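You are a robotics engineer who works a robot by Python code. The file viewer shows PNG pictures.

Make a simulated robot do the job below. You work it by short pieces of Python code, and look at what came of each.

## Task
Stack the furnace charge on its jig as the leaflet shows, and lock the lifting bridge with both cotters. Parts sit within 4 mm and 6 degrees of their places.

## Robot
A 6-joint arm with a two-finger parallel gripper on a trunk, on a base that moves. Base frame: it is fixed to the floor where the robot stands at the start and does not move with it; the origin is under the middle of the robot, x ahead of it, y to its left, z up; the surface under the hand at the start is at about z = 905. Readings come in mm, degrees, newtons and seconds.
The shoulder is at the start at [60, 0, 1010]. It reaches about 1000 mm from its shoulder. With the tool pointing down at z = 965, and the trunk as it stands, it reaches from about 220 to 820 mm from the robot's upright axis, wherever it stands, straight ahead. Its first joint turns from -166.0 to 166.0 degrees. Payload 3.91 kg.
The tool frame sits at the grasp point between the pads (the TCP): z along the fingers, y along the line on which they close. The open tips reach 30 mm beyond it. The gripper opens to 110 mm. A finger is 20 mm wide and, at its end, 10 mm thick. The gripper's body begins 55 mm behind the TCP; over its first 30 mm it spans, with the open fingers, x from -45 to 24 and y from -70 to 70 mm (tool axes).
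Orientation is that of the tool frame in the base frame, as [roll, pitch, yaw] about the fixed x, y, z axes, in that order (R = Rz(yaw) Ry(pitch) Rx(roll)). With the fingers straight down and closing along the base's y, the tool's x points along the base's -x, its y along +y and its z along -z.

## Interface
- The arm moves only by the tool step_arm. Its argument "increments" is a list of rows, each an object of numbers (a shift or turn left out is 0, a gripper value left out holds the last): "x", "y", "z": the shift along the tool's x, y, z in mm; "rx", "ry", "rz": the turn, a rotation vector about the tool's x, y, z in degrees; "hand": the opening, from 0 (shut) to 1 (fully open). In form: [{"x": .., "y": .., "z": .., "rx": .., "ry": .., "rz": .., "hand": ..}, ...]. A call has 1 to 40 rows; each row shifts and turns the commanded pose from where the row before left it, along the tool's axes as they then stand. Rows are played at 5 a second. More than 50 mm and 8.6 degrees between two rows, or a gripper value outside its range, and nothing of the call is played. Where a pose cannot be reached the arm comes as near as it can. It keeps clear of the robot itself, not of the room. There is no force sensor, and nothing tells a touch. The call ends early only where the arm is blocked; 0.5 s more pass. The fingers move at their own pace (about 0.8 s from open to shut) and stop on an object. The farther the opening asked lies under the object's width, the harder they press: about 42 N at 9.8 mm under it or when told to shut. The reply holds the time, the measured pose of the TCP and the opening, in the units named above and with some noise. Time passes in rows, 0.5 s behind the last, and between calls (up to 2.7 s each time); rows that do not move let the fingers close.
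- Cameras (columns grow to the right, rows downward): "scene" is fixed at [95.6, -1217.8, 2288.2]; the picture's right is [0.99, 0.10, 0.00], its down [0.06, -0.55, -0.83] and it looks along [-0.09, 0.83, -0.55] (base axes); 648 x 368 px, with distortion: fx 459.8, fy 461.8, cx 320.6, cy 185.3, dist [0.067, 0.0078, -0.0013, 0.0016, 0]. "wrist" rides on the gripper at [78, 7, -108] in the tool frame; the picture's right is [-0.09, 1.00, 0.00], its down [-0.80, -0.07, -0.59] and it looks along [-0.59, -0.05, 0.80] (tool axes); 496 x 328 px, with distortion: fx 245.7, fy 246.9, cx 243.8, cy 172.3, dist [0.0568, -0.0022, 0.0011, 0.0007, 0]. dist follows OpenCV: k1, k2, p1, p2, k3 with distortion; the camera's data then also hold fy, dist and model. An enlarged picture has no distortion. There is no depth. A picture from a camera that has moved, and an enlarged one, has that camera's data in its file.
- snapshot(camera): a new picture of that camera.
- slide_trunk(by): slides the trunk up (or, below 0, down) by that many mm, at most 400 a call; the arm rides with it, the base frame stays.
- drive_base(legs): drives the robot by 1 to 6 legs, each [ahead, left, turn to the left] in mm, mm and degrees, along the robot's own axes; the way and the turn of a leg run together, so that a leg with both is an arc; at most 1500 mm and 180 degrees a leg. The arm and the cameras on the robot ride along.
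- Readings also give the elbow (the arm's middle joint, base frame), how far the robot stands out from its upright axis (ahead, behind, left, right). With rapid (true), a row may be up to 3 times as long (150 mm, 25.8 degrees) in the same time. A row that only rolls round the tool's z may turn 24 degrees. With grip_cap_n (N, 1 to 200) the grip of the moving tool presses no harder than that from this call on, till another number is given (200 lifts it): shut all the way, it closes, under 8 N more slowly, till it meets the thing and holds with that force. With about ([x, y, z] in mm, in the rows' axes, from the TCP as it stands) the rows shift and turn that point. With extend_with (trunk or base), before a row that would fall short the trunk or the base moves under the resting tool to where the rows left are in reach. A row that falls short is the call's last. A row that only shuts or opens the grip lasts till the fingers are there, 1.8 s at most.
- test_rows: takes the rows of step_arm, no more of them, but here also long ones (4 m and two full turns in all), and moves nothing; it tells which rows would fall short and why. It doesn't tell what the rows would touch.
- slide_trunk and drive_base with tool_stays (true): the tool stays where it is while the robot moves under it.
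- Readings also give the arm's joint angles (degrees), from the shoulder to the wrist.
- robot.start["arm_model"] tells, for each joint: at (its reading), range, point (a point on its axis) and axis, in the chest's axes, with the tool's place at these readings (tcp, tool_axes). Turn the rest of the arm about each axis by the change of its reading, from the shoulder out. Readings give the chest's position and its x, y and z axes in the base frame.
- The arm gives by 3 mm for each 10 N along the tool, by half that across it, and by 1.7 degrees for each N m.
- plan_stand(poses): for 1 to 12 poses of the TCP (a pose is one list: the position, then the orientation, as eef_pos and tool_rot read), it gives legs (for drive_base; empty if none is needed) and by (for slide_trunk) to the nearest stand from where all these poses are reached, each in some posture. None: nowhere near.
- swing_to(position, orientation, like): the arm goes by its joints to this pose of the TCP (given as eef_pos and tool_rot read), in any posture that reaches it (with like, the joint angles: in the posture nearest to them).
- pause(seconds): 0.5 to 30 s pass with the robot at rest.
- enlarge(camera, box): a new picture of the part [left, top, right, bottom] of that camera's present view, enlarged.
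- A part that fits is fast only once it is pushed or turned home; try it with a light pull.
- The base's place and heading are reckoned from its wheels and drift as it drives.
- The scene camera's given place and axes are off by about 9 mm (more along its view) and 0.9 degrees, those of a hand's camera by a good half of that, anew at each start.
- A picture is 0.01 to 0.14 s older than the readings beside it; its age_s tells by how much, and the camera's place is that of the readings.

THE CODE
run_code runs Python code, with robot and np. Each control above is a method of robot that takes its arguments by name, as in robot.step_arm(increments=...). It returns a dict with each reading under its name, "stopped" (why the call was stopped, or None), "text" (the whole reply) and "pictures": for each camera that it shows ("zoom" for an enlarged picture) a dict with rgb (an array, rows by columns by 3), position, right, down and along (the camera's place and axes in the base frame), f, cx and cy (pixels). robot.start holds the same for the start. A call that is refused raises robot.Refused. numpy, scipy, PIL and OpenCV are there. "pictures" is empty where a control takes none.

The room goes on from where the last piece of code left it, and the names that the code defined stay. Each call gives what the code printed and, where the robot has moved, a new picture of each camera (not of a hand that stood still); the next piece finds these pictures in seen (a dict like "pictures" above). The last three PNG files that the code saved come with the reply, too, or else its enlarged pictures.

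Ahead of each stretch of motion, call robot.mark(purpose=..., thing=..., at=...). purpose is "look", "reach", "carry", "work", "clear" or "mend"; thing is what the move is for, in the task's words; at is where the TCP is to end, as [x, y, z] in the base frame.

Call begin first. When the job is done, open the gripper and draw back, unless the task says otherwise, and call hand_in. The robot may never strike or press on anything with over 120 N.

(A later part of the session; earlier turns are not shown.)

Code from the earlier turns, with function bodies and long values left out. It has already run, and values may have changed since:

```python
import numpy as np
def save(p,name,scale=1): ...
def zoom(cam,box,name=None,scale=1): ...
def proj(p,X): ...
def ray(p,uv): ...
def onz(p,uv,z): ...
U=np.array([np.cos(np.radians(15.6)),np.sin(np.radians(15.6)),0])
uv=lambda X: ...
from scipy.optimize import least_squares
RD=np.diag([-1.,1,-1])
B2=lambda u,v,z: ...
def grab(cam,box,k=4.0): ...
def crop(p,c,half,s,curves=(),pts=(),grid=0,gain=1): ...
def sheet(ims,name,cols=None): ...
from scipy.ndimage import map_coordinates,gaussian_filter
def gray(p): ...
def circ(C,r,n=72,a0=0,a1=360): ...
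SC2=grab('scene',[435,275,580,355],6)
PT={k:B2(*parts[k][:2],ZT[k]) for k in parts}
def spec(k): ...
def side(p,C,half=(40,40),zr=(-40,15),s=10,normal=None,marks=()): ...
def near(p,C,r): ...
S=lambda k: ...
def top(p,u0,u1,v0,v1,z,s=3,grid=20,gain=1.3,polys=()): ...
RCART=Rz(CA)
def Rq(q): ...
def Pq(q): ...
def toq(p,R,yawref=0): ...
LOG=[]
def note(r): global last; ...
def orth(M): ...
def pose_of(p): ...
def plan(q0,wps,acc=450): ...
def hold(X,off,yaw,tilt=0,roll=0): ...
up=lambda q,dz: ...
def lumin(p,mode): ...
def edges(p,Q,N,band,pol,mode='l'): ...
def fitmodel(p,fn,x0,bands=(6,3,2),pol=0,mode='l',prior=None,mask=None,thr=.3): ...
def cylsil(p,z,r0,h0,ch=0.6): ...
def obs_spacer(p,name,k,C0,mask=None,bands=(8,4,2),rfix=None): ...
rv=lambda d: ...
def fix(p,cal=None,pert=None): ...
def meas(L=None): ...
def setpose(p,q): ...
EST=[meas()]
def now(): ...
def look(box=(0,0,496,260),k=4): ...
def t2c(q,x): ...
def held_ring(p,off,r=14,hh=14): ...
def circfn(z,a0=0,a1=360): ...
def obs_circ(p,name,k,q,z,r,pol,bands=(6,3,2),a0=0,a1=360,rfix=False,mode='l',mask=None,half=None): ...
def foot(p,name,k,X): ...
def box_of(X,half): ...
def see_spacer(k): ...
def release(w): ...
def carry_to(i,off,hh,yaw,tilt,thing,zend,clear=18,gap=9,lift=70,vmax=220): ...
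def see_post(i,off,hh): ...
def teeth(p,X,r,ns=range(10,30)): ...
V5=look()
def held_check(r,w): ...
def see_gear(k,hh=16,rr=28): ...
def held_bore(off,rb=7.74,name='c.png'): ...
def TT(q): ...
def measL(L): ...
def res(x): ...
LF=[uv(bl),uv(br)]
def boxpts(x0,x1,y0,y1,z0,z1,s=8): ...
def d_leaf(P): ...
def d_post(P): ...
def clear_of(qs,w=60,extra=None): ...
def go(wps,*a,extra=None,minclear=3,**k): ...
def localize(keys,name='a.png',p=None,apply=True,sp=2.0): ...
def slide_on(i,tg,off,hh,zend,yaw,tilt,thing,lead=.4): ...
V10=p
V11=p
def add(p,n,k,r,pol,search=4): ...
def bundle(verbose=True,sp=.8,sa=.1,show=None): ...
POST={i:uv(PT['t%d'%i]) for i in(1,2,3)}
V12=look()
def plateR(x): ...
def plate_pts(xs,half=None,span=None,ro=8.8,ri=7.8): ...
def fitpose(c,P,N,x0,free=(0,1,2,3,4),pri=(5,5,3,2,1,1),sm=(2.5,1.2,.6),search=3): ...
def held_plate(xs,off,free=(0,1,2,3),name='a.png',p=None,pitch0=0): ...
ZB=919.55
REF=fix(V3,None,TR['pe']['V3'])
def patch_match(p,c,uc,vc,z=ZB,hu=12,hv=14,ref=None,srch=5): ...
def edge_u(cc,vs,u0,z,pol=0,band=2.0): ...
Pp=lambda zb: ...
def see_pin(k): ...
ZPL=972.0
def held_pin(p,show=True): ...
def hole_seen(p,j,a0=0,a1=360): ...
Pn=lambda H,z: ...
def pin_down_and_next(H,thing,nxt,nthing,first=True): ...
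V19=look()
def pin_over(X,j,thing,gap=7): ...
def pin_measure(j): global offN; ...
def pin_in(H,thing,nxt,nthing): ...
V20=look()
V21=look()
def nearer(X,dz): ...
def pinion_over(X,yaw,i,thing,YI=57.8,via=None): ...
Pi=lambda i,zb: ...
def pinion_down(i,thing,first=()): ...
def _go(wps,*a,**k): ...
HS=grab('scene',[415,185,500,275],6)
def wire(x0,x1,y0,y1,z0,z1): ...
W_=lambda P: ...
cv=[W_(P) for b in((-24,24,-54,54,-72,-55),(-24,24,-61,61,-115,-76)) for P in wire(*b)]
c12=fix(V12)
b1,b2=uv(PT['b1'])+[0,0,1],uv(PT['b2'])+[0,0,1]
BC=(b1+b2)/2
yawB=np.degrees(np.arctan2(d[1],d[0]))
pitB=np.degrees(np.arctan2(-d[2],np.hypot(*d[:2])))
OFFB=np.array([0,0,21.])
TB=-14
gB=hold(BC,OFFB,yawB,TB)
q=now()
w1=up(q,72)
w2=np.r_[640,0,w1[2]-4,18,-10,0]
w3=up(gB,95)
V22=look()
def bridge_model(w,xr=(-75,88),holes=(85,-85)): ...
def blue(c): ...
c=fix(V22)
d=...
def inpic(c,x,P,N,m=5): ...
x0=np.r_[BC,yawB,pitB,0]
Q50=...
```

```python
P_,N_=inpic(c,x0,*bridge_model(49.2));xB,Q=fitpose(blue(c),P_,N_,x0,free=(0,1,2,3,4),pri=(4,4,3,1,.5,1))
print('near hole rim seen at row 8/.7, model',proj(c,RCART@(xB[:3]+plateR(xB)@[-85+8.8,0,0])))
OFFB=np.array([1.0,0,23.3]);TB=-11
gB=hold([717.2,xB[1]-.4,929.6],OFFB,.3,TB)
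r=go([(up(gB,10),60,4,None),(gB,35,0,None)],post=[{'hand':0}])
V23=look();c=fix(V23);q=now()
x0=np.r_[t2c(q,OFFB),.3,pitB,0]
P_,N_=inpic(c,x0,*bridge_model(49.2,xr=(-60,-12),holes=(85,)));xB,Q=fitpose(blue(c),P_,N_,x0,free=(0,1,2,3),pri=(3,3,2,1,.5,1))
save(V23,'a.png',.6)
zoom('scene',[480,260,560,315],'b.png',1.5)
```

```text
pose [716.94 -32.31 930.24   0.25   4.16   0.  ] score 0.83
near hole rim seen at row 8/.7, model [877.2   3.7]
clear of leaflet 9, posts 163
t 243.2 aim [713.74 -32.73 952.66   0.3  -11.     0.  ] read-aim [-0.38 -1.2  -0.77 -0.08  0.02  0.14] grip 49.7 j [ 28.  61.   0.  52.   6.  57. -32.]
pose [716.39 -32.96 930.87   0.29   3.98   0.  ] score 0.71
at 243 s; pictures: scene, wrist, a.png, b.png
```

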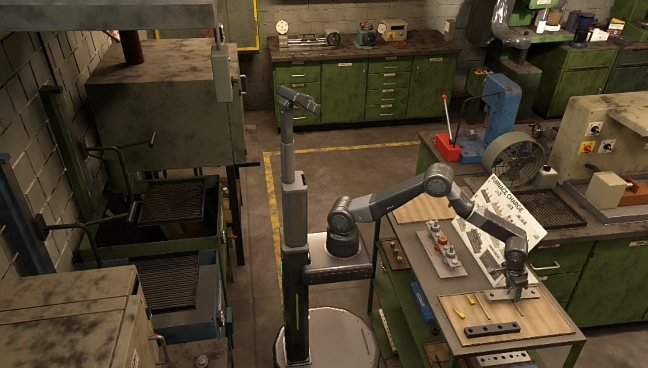

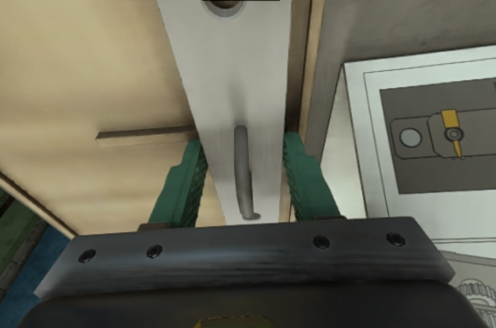

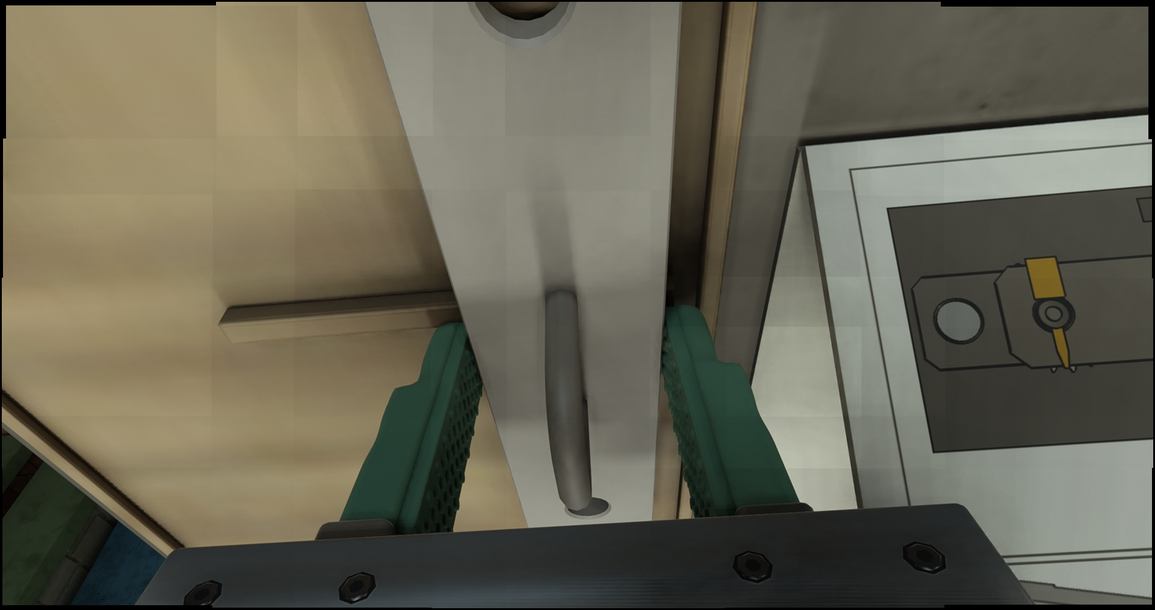

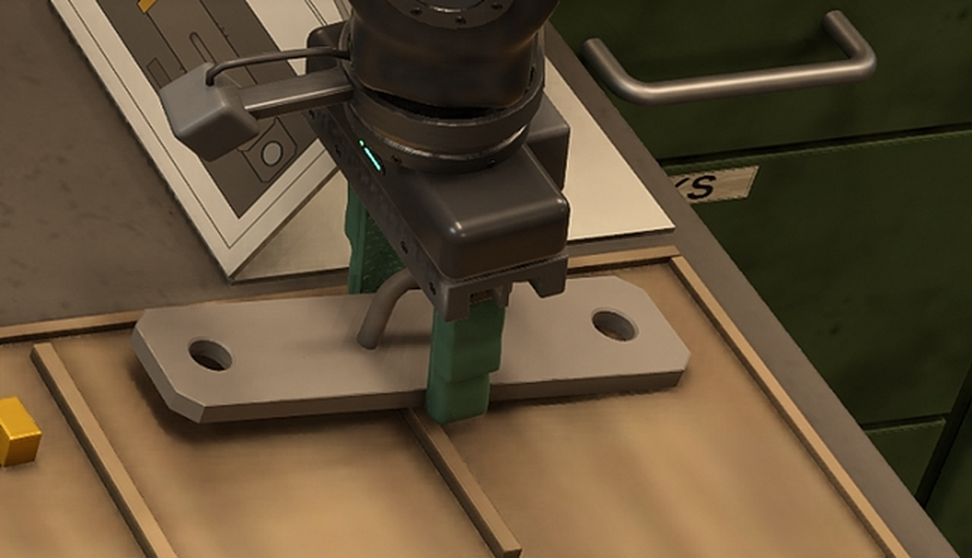

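```python
def held_bridge(p,off,rel,name='a.png'):
    c=fix(p);q=p['q'];x0=np.r_[t2c(q,off),q[3],q[4]+rel,q[5]]
    P_,N_=bridge_model(49.2,xr=(-70,-12),holes=(85,-85));keep=~((P_[:,0]>70)&(P_[:,1]<1))
    P_,N_=inpic(c,x0,P_[keep],N_[keep])
    if HOLESONLY: k=np.abs(P_[:,1])<20;P_,N_=P_[k],N_[k]
    x,Q=fitpose(blue(c),P_,N_,x0,free=(0,1,2,3,4),pri=(2,2,2,.5,.7,1),search=1.2)
    o=(RCART.T@Rq(q)).T@(x[:3]-q[:3])
    with np.printoptions(precision=2): print('held at',o,'angles to the hand',x[3:]-q[3:])
    if name: sheet([crop(c,proj(c,RCART@(x[:3]+plateR(x)@[a,0,0])),(120,80),2,pts=Q[::2],gain=1.3) for a in (-78,85)],name)
    return x,o
HOLESONLY=False
x,offB=held_bridge(V23,OFFB,15.0);relB=x[4]-V23['q'][4]
q=now()
BR=boxpts(-103,103,-25,25,-10,0,8)@plateR([0,0,0,0,relB,0]).T@RD+offB
hov=hold([POST[2][0]+44,POST[2][1]-18,1026+10+18],offB,90.27,-relB)
w=[(q+[-4,0,50,0,0,0],130,25,None),(np.array([600,-45,hov[2]+2,22,-relB,0]),190,60,None),(hov+[-2,-100,3,-18,0,0],190,50,None),(hov,170,0,None)]
qs=go(w,extra=BR,dry=True)
E=np.array([(q_[:3]+BR@(RCART.T@Rq(q_)).T) for q_ in qs]);dp=min(d_post(e) for e in E);print('bridge to posts',dp,E[0,:,2].min(),E[-1,:,2].min(),E[-1,:,2].max())
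assert dp>12
robot.mark(purpose='carry',thing='lifting bridge',at=list(Pq(hold([POST[2][0],POST[2][1],ZPL+32],offB,90.27,-relB))))
r=go(w,extra=BR,minclear=7)
V24=look();save(V24,'b.png',.6)
zoom('scene',[410,195,500,290],'c.png',1.5)
```

```text
pose [716.88 -33.01 931.16   0.41   4.34   0.04] score 0.76
held at [ 0.86  0.04 21.51] angles to the hand [ 0.13 15.33  0.  ]
clear of leaflet 9, posts 19
18 rows: every row is in reach
bridge to posts 20.600866550620438 913.3718905056344 1044.0 1054.0
clear of leaflet 9, posts 19
t 247.3 aim [ 583.28  220.04 1074.97   90.27  -15.33    0.  ] read-aim [ 0.48 -0.09 -1.42 -0.27  0.34  0.4 ] grip 49.9 j [  13.   33.    0.   82.   16.   69. -109.]
at 247 s; pictures: scene, wrist, a.png, b.png, c.png
```

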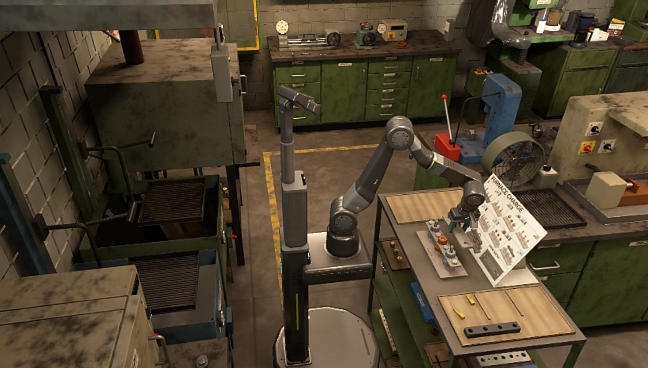

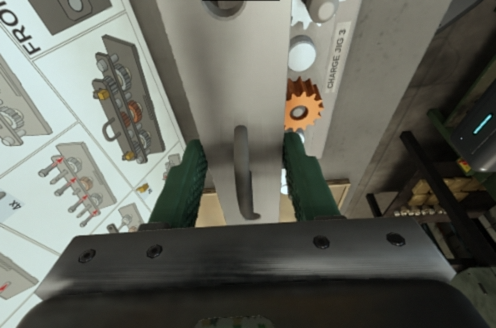

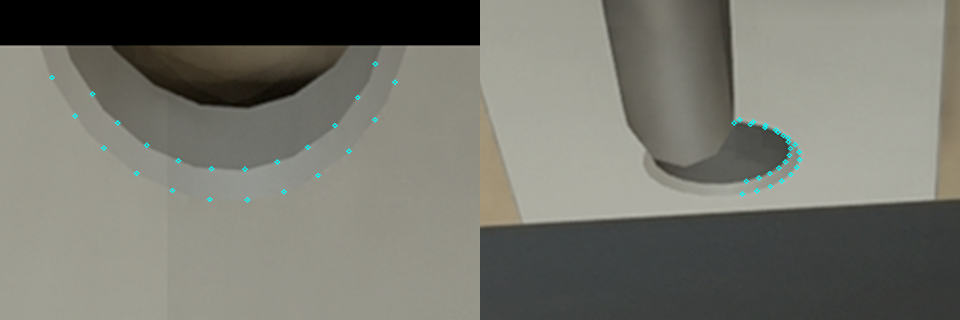

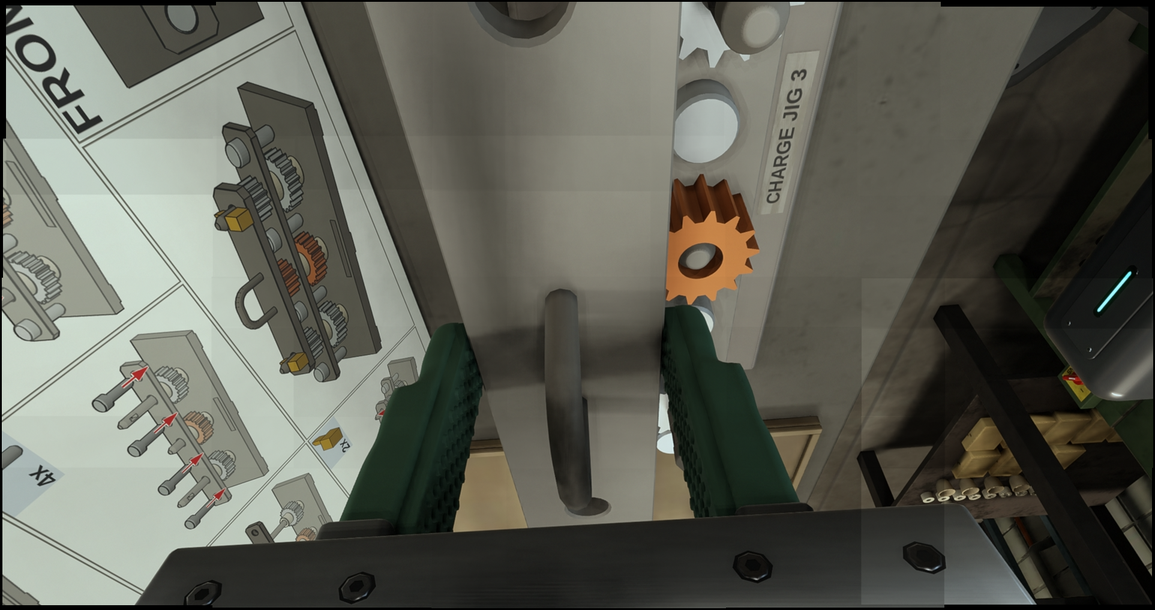

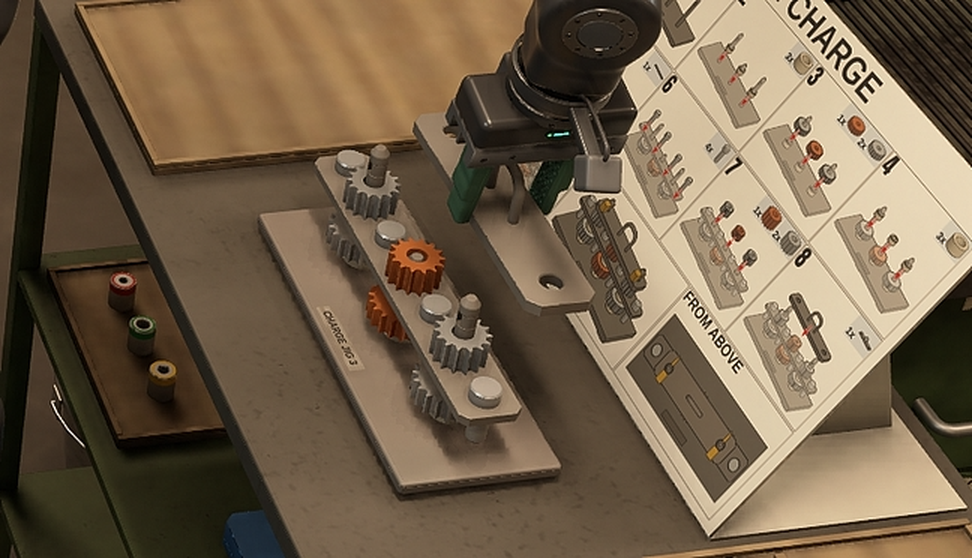

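```python
HOLESONLY=True
x,offB2=held_bridge(V24,offB,relB,name=None)
c=fix(V24);ob=[];ims=[]
C,im=obs_circ(V24,None,'t3',np.array([762,24])/.6,1026,3.75,-1);ims.append(im);ob.append((PT['t3'],proj(c,C),.6))
C,im=obs_circ(V24,None,'t2',np.array([701,259])/.6,991.8,4.15,-1,a0=-30,a1=110,rfix=True,bands=(4,2));ims.append(im)
C,im=obs_circ(V24,None,'PO',np.array([700,260])/.6,994,7.75,1,bands=(4,2));ims.append(im)
for vc in (218,243,268):
    q_,d=patch_match(V24,c,491,vc,hu=8,hv=12);print(d);ob.append((B2(491,vc,ZB),q_,.5))
sheet(ims,'a.png')
def solve(p,ob,sp=2.5,sa=.2):
    def f(x):
        cc=fix(setpose(dict(p),p['q']+x))
        return np.r_[np.concatenate([(proj(cc,X)-q_)/s for X,q_,s in ob]),x[:3]/sp,x[3:]/sa]
    s=least_squares(f,np.zeros(6))
    with np.printoptions(precision=2): print('pose correction',s.x,'res',s.fun[:-6])
    return s.x
dx=solve(V24,ob)
cc=fix(setpose(dict(V24),V24['q']+dx))
with np.printoptions(precision=2): print(edge_u(cc,[180,200,290,320,350,375],480.3,ZB,band=2),edge_u(REF,[180,200,290,320,350,375],480.3,ZB,band=2),V24['q']+dx)
```

```text
pose [ 583.41  224.6  1053.31   90.29    0.27    0.24] score 0.78
held at [ 0.98  0.05 21.29] angles to the hand [ 0.18 15.4   0.  ]
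None t3 [ 538.28  159.45 1026.  ] r 3.62 e 0.36 fr 0.82
None t2 [537.88 245.42 991.8 ] r 4.15 e 0.26 fr 1.00
None PO [537.44 244.21 994.  ] r 7.77 e 0.06 fr 1.00
(np.float64(-1.25), np.float64(2.375), 0.99)
(np.float64(-1.375), np.float64(2.5), 0.98)
(np.float64(-1.375), np.float64(2.625), 0.98)
pose correction [ 1.1  -1.31 -0.73  0.03  0.24  0.02] res [-0.04  0.15  0.53 -0.27 -0.34 -0.09 -0.19  0.11]
[481.15 480.7  481.05 480.8  480.5  480.45] [480.8  480.75 480.4  480.2  480.05 480.  ] [ 584.66  218.68 1073.39   90.14  -14.88    0.26]
at 247 s; pictures: a.png
```

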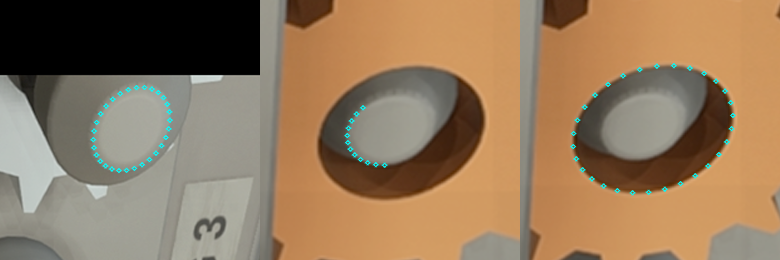

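```python
EST[0]=V24['q']+dx*[.8,.8,.8,1,.7,1]
offB=(offB+offB2)/2;relB=15.3
Pb=lambda zb:hold([POST[2][0]-.1,POST[2][1],zb+10],offB,90.12,-relB)
r=go([(Pb(1044),90,9,None),(Pb(1026+5),50,0,None)],extra=BR)
V25=look();c=fix(V25)
for vc in (218,243,268): print(patch_match(V25,c,488,vc,hu=3,hv=12,srch=3)[1])
with np.printoptions(precision=2): print(edge_u(c,[190,200,290,300],480.3,ZB,band=3), t2c(now(),offB),now())
cp=np.array([POST[3][0],POST[3][1],1020.5])
sheet([crop(c,proj(c,RCART@cp)+[60,60],(220,110),2.2,curves=[proj(c,circ(RCART@cp,7)),proj(c,circ(PT['t3'],3.7))],gain=1.4)],'a.png')
SJ=grab('scene',[410,205,480,275],6);save(SJ,'c.png',1.6)
```

```text
clear of leaflet 114, posts 43
t 248.8 aim [ 539.17  238.14 1061.88   90.12  -15.3     0.  ] read-aim [ 0.3   1.09  1.74  0.03 -0.05 -0.22] grip 49.9 j [  12.   28.    0.   92.   17.   64. -110.]
(np.float64(-0.875), np.float64(0.25), 0.99)
(np.float64(-0.875), np.float64(0.25), 0.99)
(np.float64(-0.75), np.float64(0.25), 0.99)
[481.8  480.95 479.75 479.7 ] [ 539.22  243.24 1041.52] [ 539.26  238.47 1062.41   90.13  -15.32   -0.07]
at 249 s; pictures: scene, wrist, a.png, c.png
```

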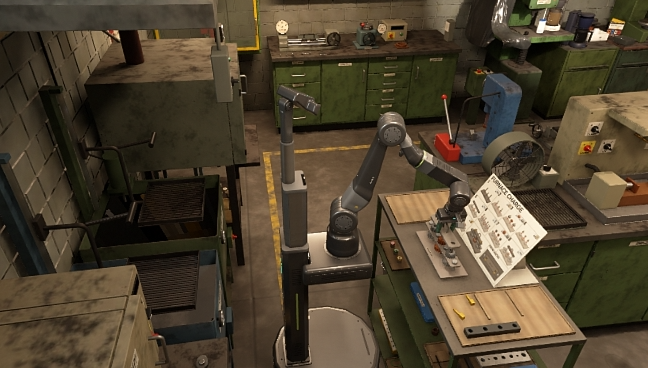

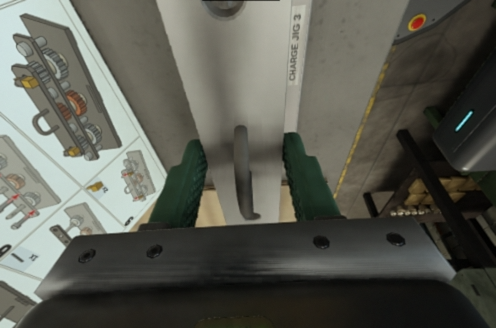

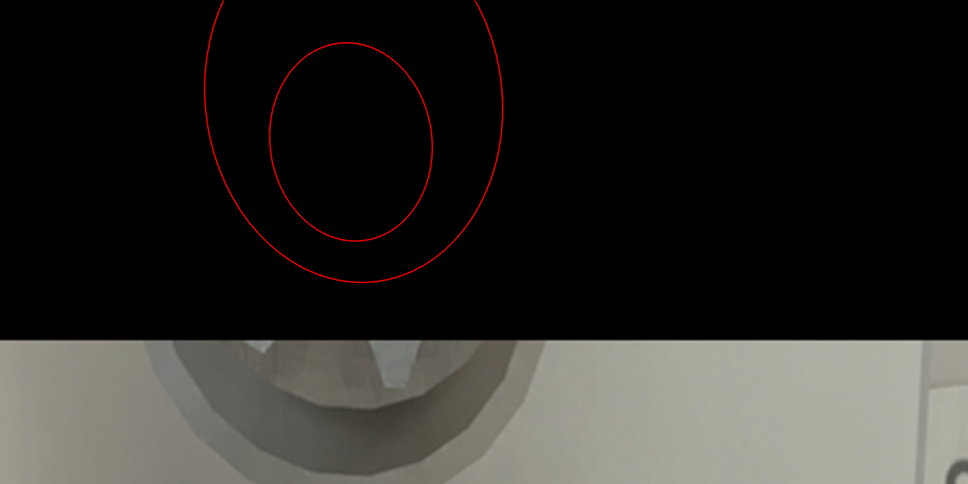

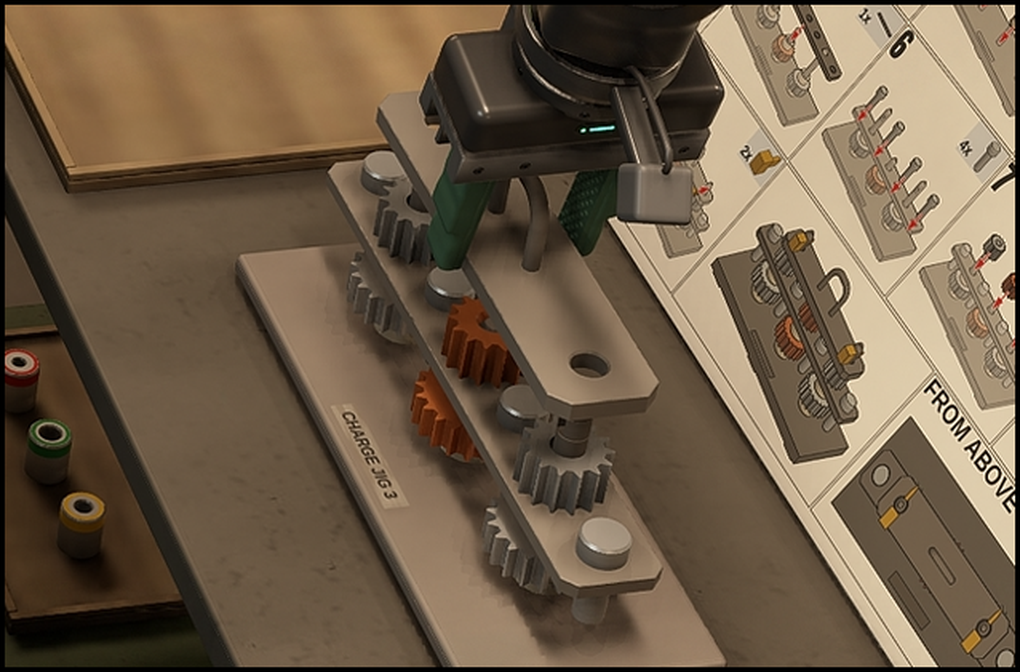

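```python
EST[0]=now()+[.6,-.2,0,0,0,0]
r=go([(Pb(1028),25,2,None),(Pb(1026-14),30,0,None)],extra=BR)
p=look();x,o=held_bridge(p,offB,relB,name=None)
save(p,'a.png',.4)
assert np.linalg.norm(o-offB)<1.5 and abs(x[4]-p['q'][4]-relB)<1.2 and meas()[2]-LOG[-1]['aim'][2]<3
r=go([(Pb(ZPL+22+4),45,2,None),(Pb(ZPL+22+.1),20,0,None)],extra=BR)
V26=look();save(V26,'b.png',.5)
SJ=grab('scene',[410,205,480,275],6);save(SJ,'c.png',1.6)
```

```text
clear of leaflet 138, posts 27
t 249.8 aim [ 539.17  238.14 1042.88   90.12  -15.3     0.  ] read-aim [-0.47  0.8   0.11  0.04 -0.02 -0.05] grip 49.9 j [  12.   30.    0.   93.   17.   62. -111.]
pose [ 538.92  243.06 1022.09   90.27    0.09   -0.02] score 0.72
held at [ 0.98  0.1  21.32] angles to the hand [ 0.14 15.4   0.  ]
clear of leaflet 129, posts 18
t 250.7 aim [ 539.17  238.14 1024.98   90.12  -15.3     0.  ] read-aim [-0.06  1.4   1.44  0.07  0.23 -0.03] grip 49.9 j [  12.   32.    0.   94.   17.   59. -112.]
at 251 s; pictures: scene, wrist, a.png, b.png, c.png
```

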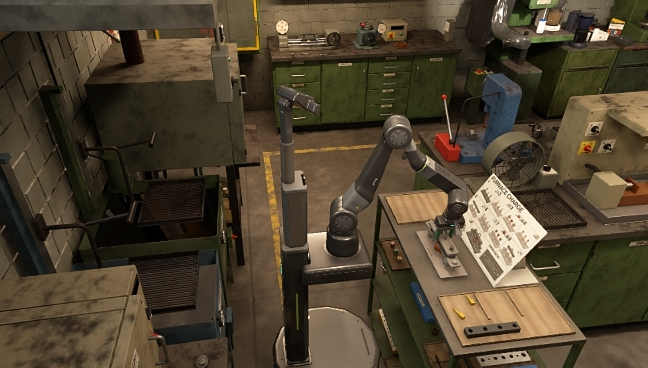

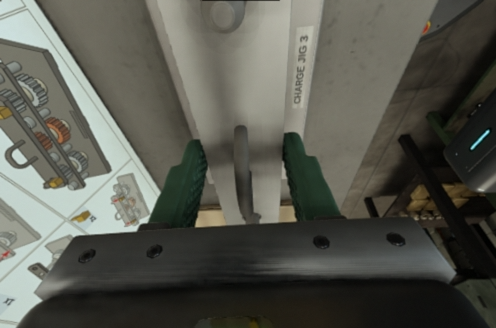

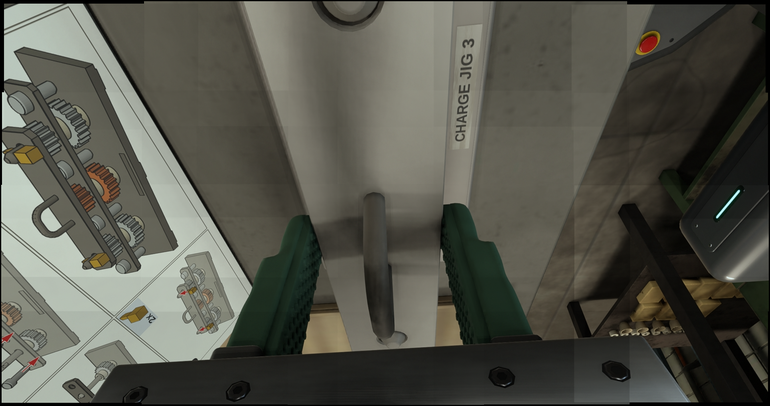

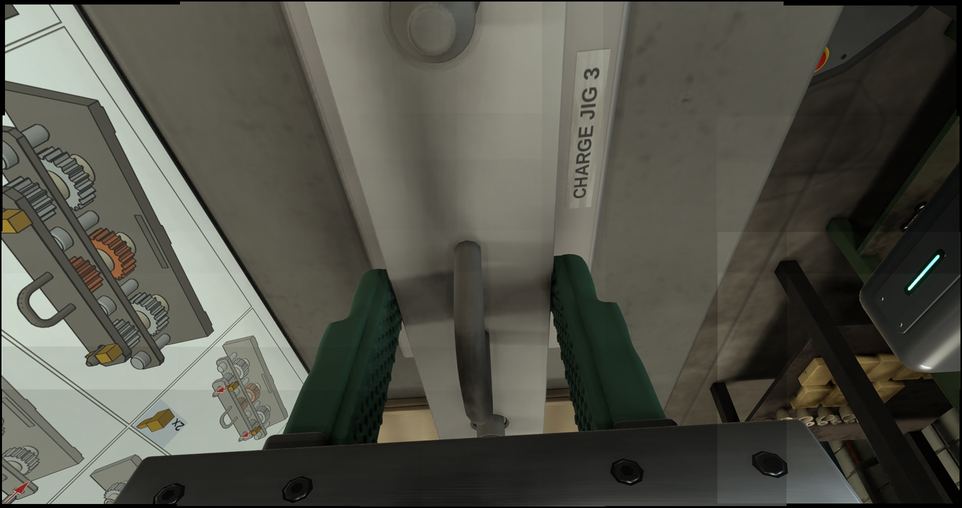

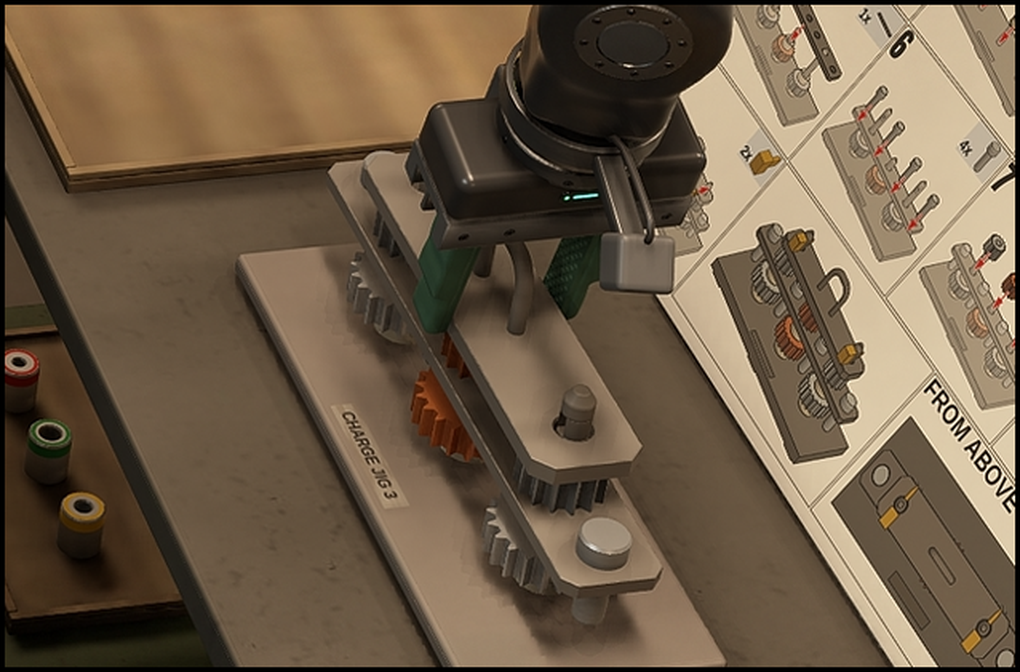

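```python
K1=np.array([540,-32,918.]);K2=np.array([472,-90,918.])
ims=[]
for p,K in ((V21,K1),(V20,K1),(V5,K1),(V11,K1),(V20,K2),(V19,K2),(V5,K2),(SC2,K2)):
    c=fix(p);X=RCART@K;hp=38*c['f']/((X-c['position'])@c['along']);ims.append(crop(c,proj(c,X),hp,195/hp,gain=1.1)[:388,:388])
sheet(ims,'a.png',4)
```

```text
at 251 s; pictures: a.png
```

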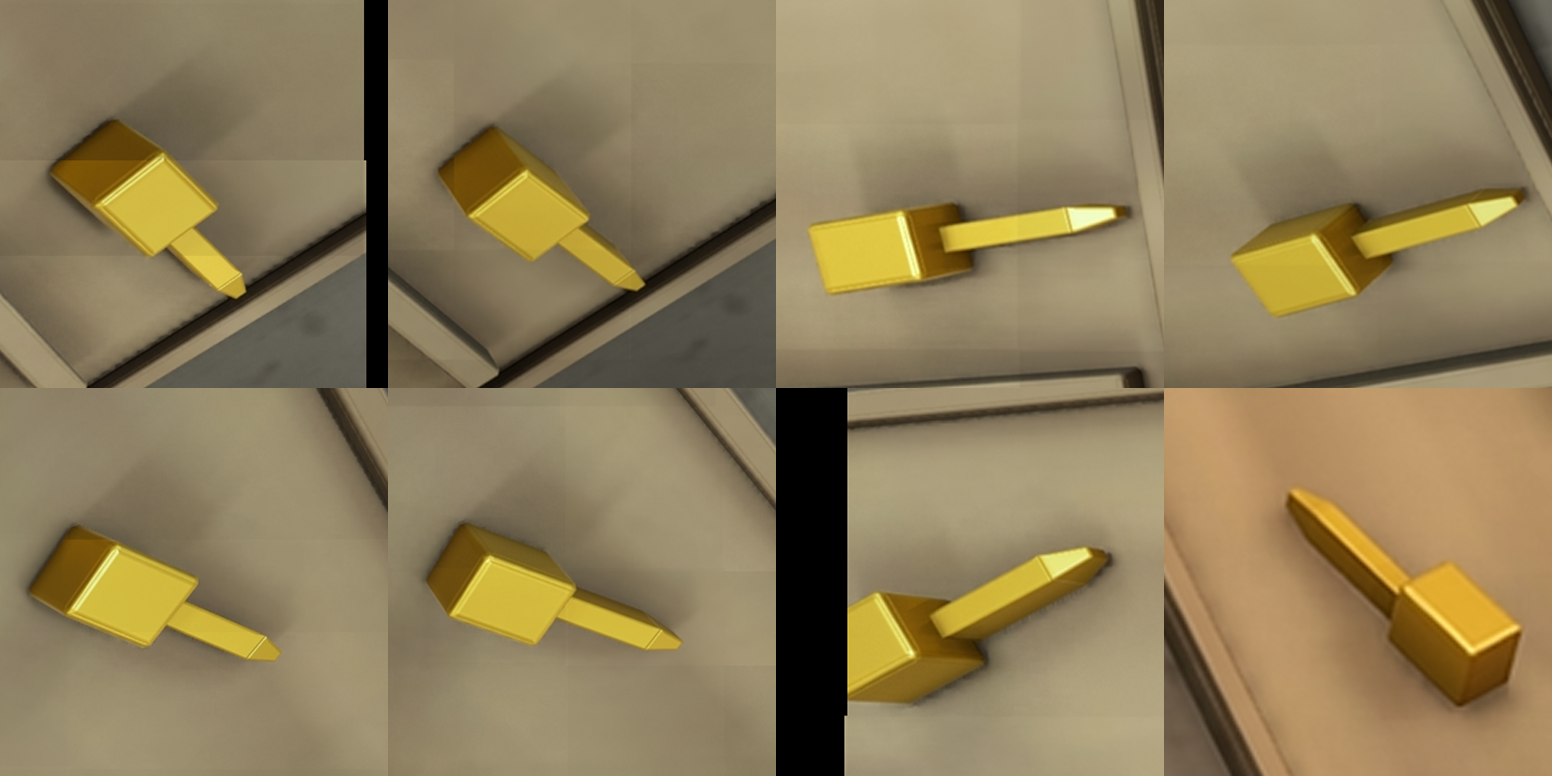

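```python
def ymask(rgb):
    a=np.asarray(rgb,float);return (a[...,0]-a[...,2])/(a[...,0]+8)
def cot_solids(d):
    Lh,W,H,wb,z0,z1,Ls,Lt,wt,t0,t1=d
    head=np.array([[x,y,z] for x in(-Lh,0) for y in(-W/2,W/2) for z in(0,H)])
    bl=np.array([[x,y,z] for x in(-1,Ls) for y in(-wb/2,wb/2) for z in(z0,z1)]+[[Ls+Lt,y,z] for y in(-wt/2,wt/2) for z in(t0,t1)])
    return head,bl
from scipy.spatial import ConvexHull
def sdf_poly(Q,G):
    eq=ConvexHull(Q).equations;return (G@eq[:,:2].T+eq[:,2]).max(1)
def cot_world(x,P): return (x[:3]+P@plateR(x).T)@RCART.T
VW=[]
for p,K,i in ((V21,K1,0),(V20,K1,0),(V5,K1,0),(V11,K1,0),(V20,K2,1),(V19,K2,1),(SC2,K1,0),(SC2,K2,1)):
    c=fix(p);X=RCART@K;sc_=c['f']/((X-c['position'])@c['along']);q_=proj(c,X).astype(int);hp=int(38*sc_)
    sub=np.asarray(c['rgb'])[q_[1]-hp:q_[1]+hp,q_[0]-hp:q_[0]+hp];m=ymask(sub);bg=np.median(m)
    from scipy.ndimage import binary_fill_holes,label,binary_dilation,binary_erosion,binary_closing,binary_opening
    b=binary_opening((m>bg+.2)&(sub.max(2)>60),iterations=1);b=binary_fill_holes(binary_closing(b,iterations=2));l,n=label(b);b=l==np.argmax(np.bincount(l.ravel())[1:])+1
    band=binary_dilation(b,iterations=9)&~binary_erosion(b,iterations=6);yy,xx=np.nonzero(band)
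    VW.append((c,i,np.stack([xx+q_[0]-hp,yy+q_[1]-hp],1).astype(float),gaussian_filter(b.astype(float),1)[yy,xx],sc_))
def f(y,soft):
    d=y[:11];o=[]
    for n,(c,i,G_,m,sc_) in enumerate(VW):
        x=np.r_[y[11+3*i:13+3*i],y[17],y[13+3*i],0,0];sh=y[18+2*n:20+2*n]*sc_
        s=np.min([sdf_poly(proj(c,cot_world(x,P))+sh,G_) for P in cot_solids(d)],0)
        o.append(1/(1+np.exp(np.clip(s/soft,-30,30)))-m)
    return np.r_[np.concatenate(o),y[18:]/1.0,(y[17]-912)/.2]
y=np.r_[20,14,18,5,2,10,27,8,2,4,8, 541,-25,95, 474,-84,112, 912,np.zeros(2*len(VW))]
for soft in(4,2,.8):
    s=least_squares(f,y,args=(soft,),max_nfev=30);y=s.x
with np.printoptions(precision=2): print('Lh W H wb z0 z1 Ls Lt wt t0 t1',y[:11],'\n',y[11:18],'\n',y[18:])
DC=y[:11].copy();XK={1:np.r_[y[11:13],y[17],y[13],0,0],2:np.r_[y[14:16],y[17],y[16],0,0]}
ims=[]
for n,(c,i,G_,m,sc_) in enumerate(VW):
    cv=[]
    for P in cot_solids(DC):
        Q=proj(c,cot_world(XK[i+1],P))+y[18+2*n:20+2*n]*sc_;hv=ConvexHull(Q).vertices;cv.append(Q[np.r_[hv,hv[0]]])
    hp=36*sc_;ims.append(crop(c,G_.mean(0),hp,190/hp,curves=cv)[:378,:378])
sheet(ims,'a.png',4)
```

```text
Lh W H wb z0 z1 Ls Lt wt t0 t1 [  19.17   13.72   15.06    5.19    7.02    6.27  145.11  395.4     0.   -142.25   19.54] 
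 [547.46 -37.09  94.79 479.18 -95.52 110.79 912.22] 
 [ 1.9   0.65  0.81  1.17 -1.98  0.79  0.55  1.87  0.    1.2   0.36  0.38  0.95  0.35  1.49  0.7 ]
at 251 s; pictures: a.png
```

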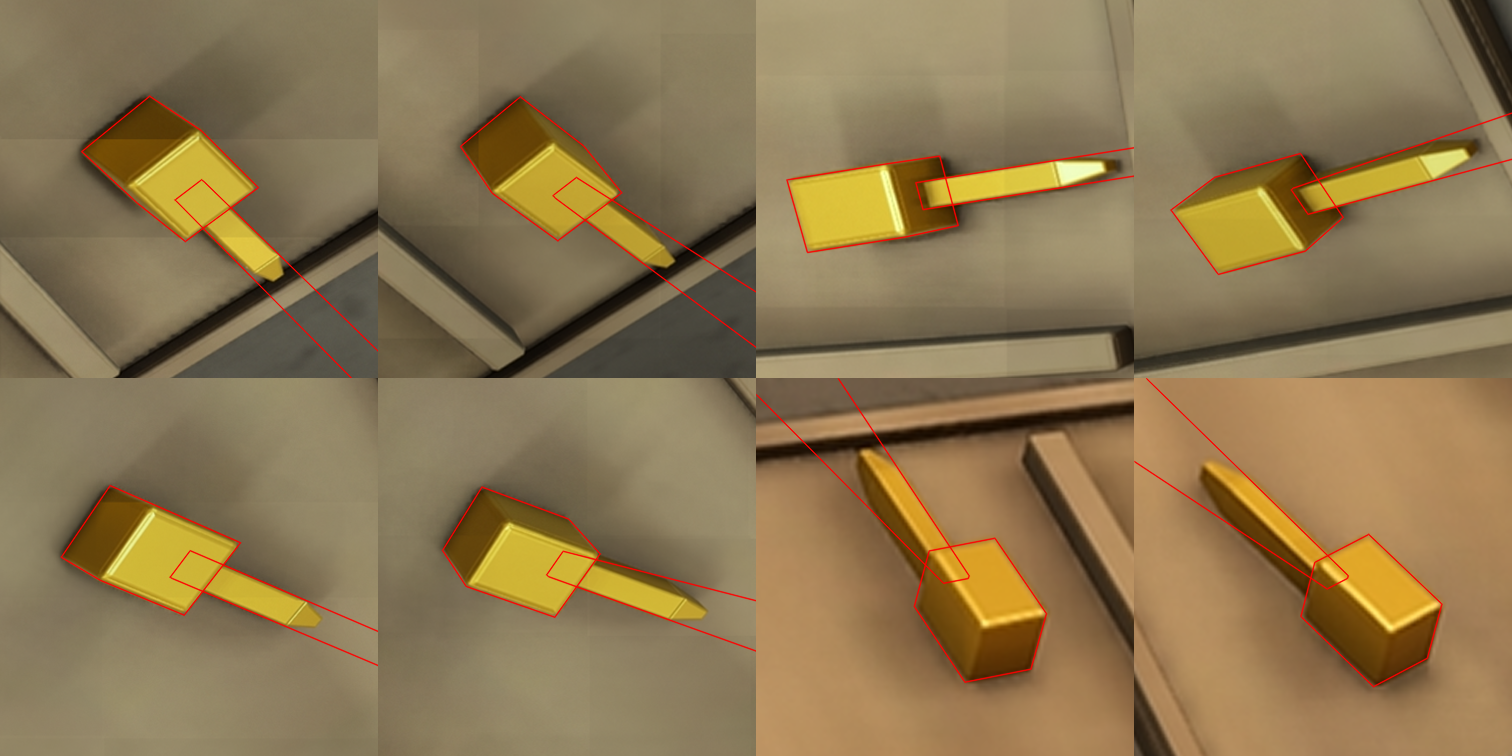

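```python
d0=np.array([19.5,13.8,15.5,5,0.5,8,26,8,2,2.5,5.5]);y[:11]=d0
f2=lambda y,soft:np.r_[f(y,soft),(y[:11]-d0)/3]
for soft in(1.5,.8):
    s=least_squares(f2,y,args=(soft,),max_nfev=30);y=s.x
with np.printoptions(precision=2): print('Lh W H wb z0 z1 Ls Lt wt t0 t1',y[:11],'\n',y[11:18],'\n',y[18:])
DC=y[:11].copy();XK={1:np.r_[y[11:13],y[17],y[13],0,0],2:np.r_[y[14:16],y[17],y[16],0,0]}
def cot_curves(c,x,sh=0,d=None):
    Lh,W,H,wb,z0,z1,Ls,Lt,wt,t0,t1=DC if d is None else d
    L=[[[-Lh,-W/2,H],[0,-W/2,H],[0,W/2,H],[-Lh,W/2,H],[-Lh,-W/2,H]],[[0,-wb/2,z1],[Ls,-wb/2,z1],[Ls+Lt,-wt/2,t1],[Ls+Lt,wt/2,t1],[Ls,wb/2,z1],[0,wb/2,z1],[0,-wb/2,z1]],[[Ls,-wb/2,z1],[Ls,wb/2,z1]]]
    cv=[proj(c,cot_world(x,np.array(l,float)))+sh for l in L]
    for P in cot_solids(DC if d is None else d):
        Q=proj(c,cot_world(x,P))+sh;hv=ConvexHull(Q).vertices;cv.append(Q[np.r_[hv,hv[0]]])
    return cv
ims=[]
for n,(c,i,G_,m,sc_) in enumerate(VW):
    hp=33*sc_;ims.append(crop(c,G_.mean(0),hp,190/hp,curves=cot_curves(c,XK[i+1],y[18+2*n:20+2*n]*sc_))[:378,:378])
sheet(ims,'a.png',4)
# the slot, from the near view of the left post
c=fix(V10,None,None);cc=fix(setpose(dict(V10),V10['q']+[1.62,-.44,-.89,.09,-.05,-.05]))
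sheet([side(cc,PT['t%d'%i]-6.3*U,(12,12),(-35,5),16,normal=U) for i in(1,3)]+[side(fix(V11),PT['t3']-6.3*U+B2(.7,.3,0),(12,12),(-35,5),16,normal=U)],'b.png')
```

```text
Lh W H wb z0 z1 Ls Lt wt t0 t1 [19.08 13.7  15.09  5.29  0.26  7.58 25.87  8.1   2.    0.21  5.37] 
 [547.18 -37.28  94.74 479.01 -95.59 110.74 912.31] 
 [ 1.57  0.9   0.57  1.34 -1.7   1.06  0.84  2.11 -0.25  1.35  0.16  0.5   1.34  0.43  1.85  0.82]
at 251 s; pictures: a.png, b.png
```

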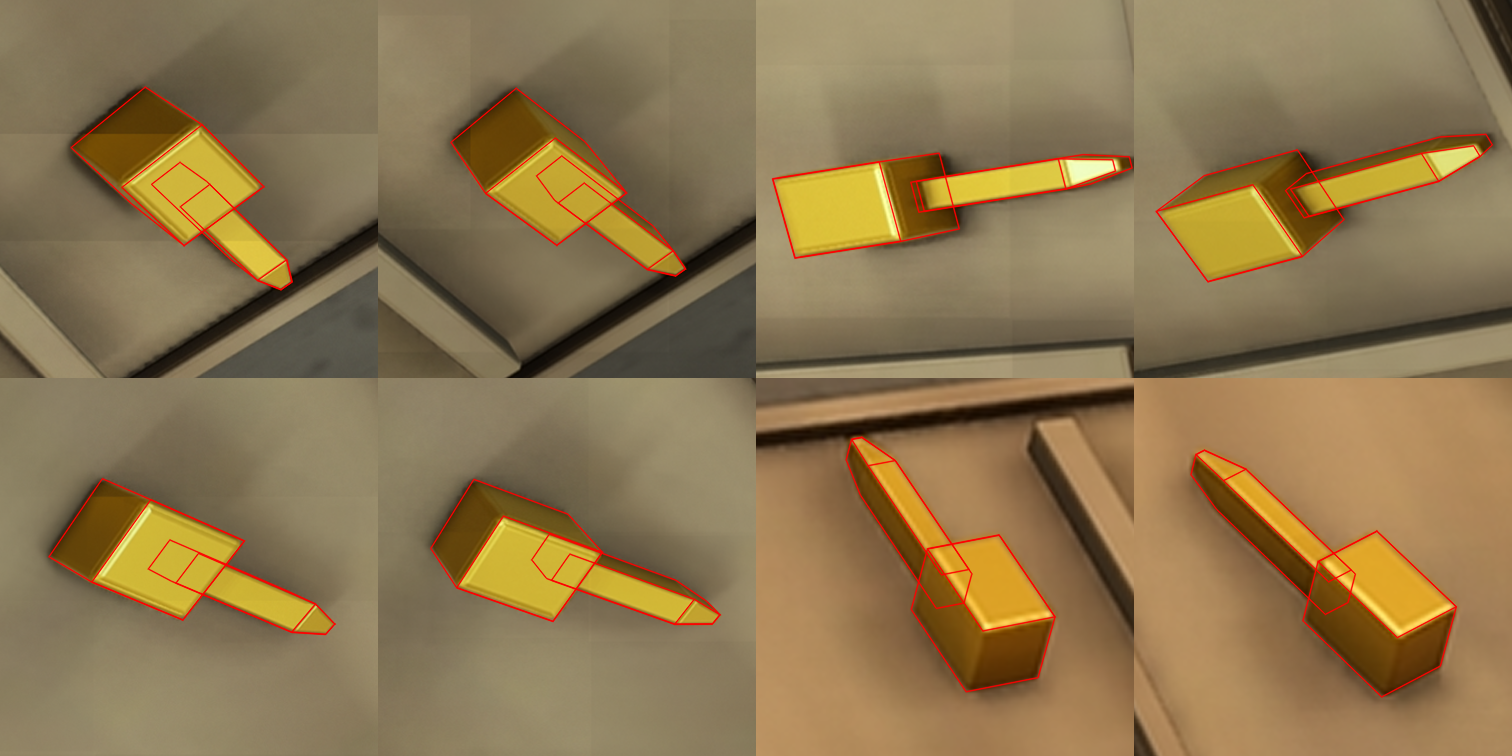

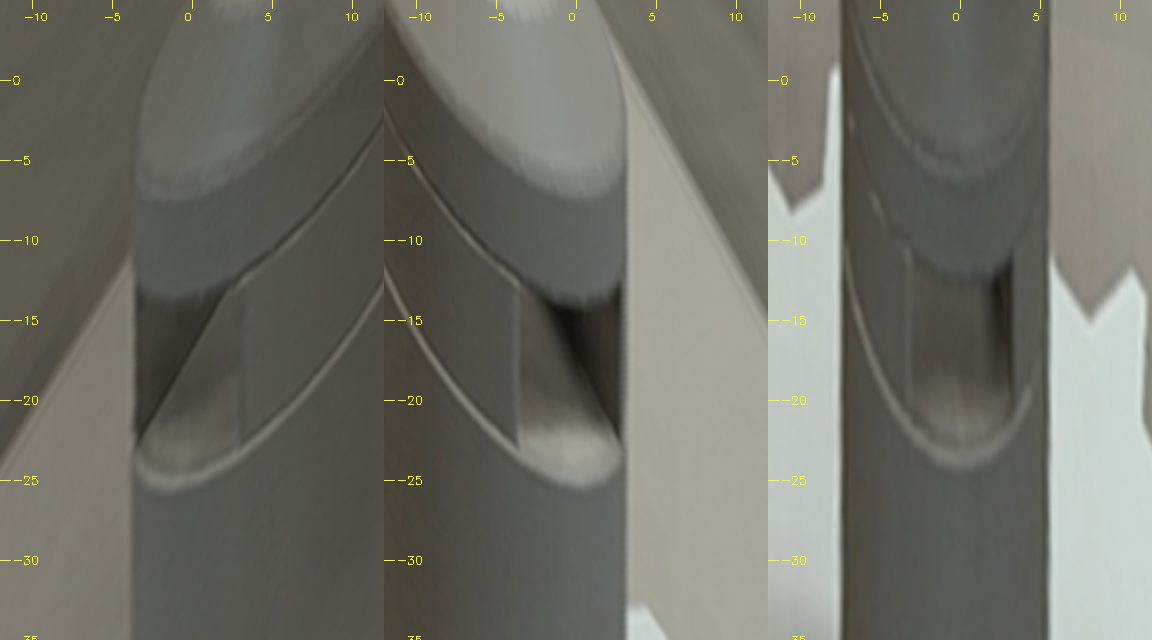

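```python
q=now()
robot.mark(purpose='clear',thing='lifting bridge',at=list(Pq(up(q,60))))
release(62)
OFFK=np.array([-10,0,33.])
gK=hold(XK[1][:3]+[-.5,.3,0],OFFK,XK[1][3],0)
robot.mark(purpose='reach',thing='first cotter',at=list(Pq(gK)))
w1=up(q,68);w2=np.r_[544,70,w1[2]-5,93,-6,0];w3=up(gK,85)
r=go([(w1,180,20,None),(w2,220,50,None),(w3,220,45,24),(up(gK,24),120,0,None)],minclear=8)
def fit_cot(p,x0,free=(0,1,2,3),pri=(3,3,1.5,2,1,1),name='a.png',xmin=-99,xmax=99):
    c=fix(p);x0=np.array(x0,float);X=cot_world(x0,np.array([[7,0,6.]]))[0];sc_=c['f']/((X-c['position'])@c['along']);q_=proj(c,X).astype(int);hp=int(34*sc_)
    a0,b0=max(0,q_[1]-hp),max(0,q_[0]-hp)
    sub=np.asarray(c['rgb'])[a0:q_[1]+hp,b0:q_[0]+hp];m=ymask(sub)
    b=binary_opening((m>THR)&(sub[...,0]>45),iterations=2);b=binary_fill_holes(binary_closing(b,iterations=3));l,n=label(b);b=l==np.argmax(np.bincount(l.ravel())[1:])+1
    band=binary_dilation(b,iterations=12)&~binary_erosion(b,iterations=10);yy,xx=np.nonzero(band);yy,xx=yy[::2],xx[::2]
    G_=np.stack([xx+b0,yy+a0],1).astype(float);mm=gaussian_filter(b.astype(float),1)[yy,xx];free=list(free)
    def f(y,soft):
        x=x0.copy();x[free]=y
        s=np.min([sdf_poly(proj(c,cot_world(x,P)),G_) for P in cot_solids(DC)],0)
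        return np.r_[1/(1+np.exp(np.clip(s/soft,-30,30)))-mm,((x-x0)/pri)[free]*2]
    y=x0[free]
    for soft in(6,2.5,1): s=least_squares(f,y,args=(soft,),loss='soft_l1',f_scale=.5);y=s.x
    x=x0.copy();x[free]=y
    with np.printoptions(precision=2): print('cotter',x,'rms %.2f'%np.sqrt(np.mean(s.fun**2)))
    if name: sheet([crop(c,q_,hp,300/hp,curves=cot_curves(c,x),gain=1.1)],name)
    return x
THR=.55
p=look(box_of(XK[1][:3]+[0,7,6],40),6)
xk=fit_cot(p,XK[1])
SJ=grab('scene',[410,205,480,275],6);save(SJ,'c.png',1.6)
```

```text
clear of leaflet 107, posts 24
t 254.5 aim [547.5  -46.95 969.31  94.74   0.     0.  ] read-aim [-1.99  1.37 -1.31  0.11 -0.44  0.13] grip 23.8 j [  36.   50.    0.   74.    0.   57. -131.]
cotter [548.28 -37.14 914.06  94.74   0.     0.  ] rms 0.12
at 255 s; pictures: scene, wrist, a.png, c.png
```

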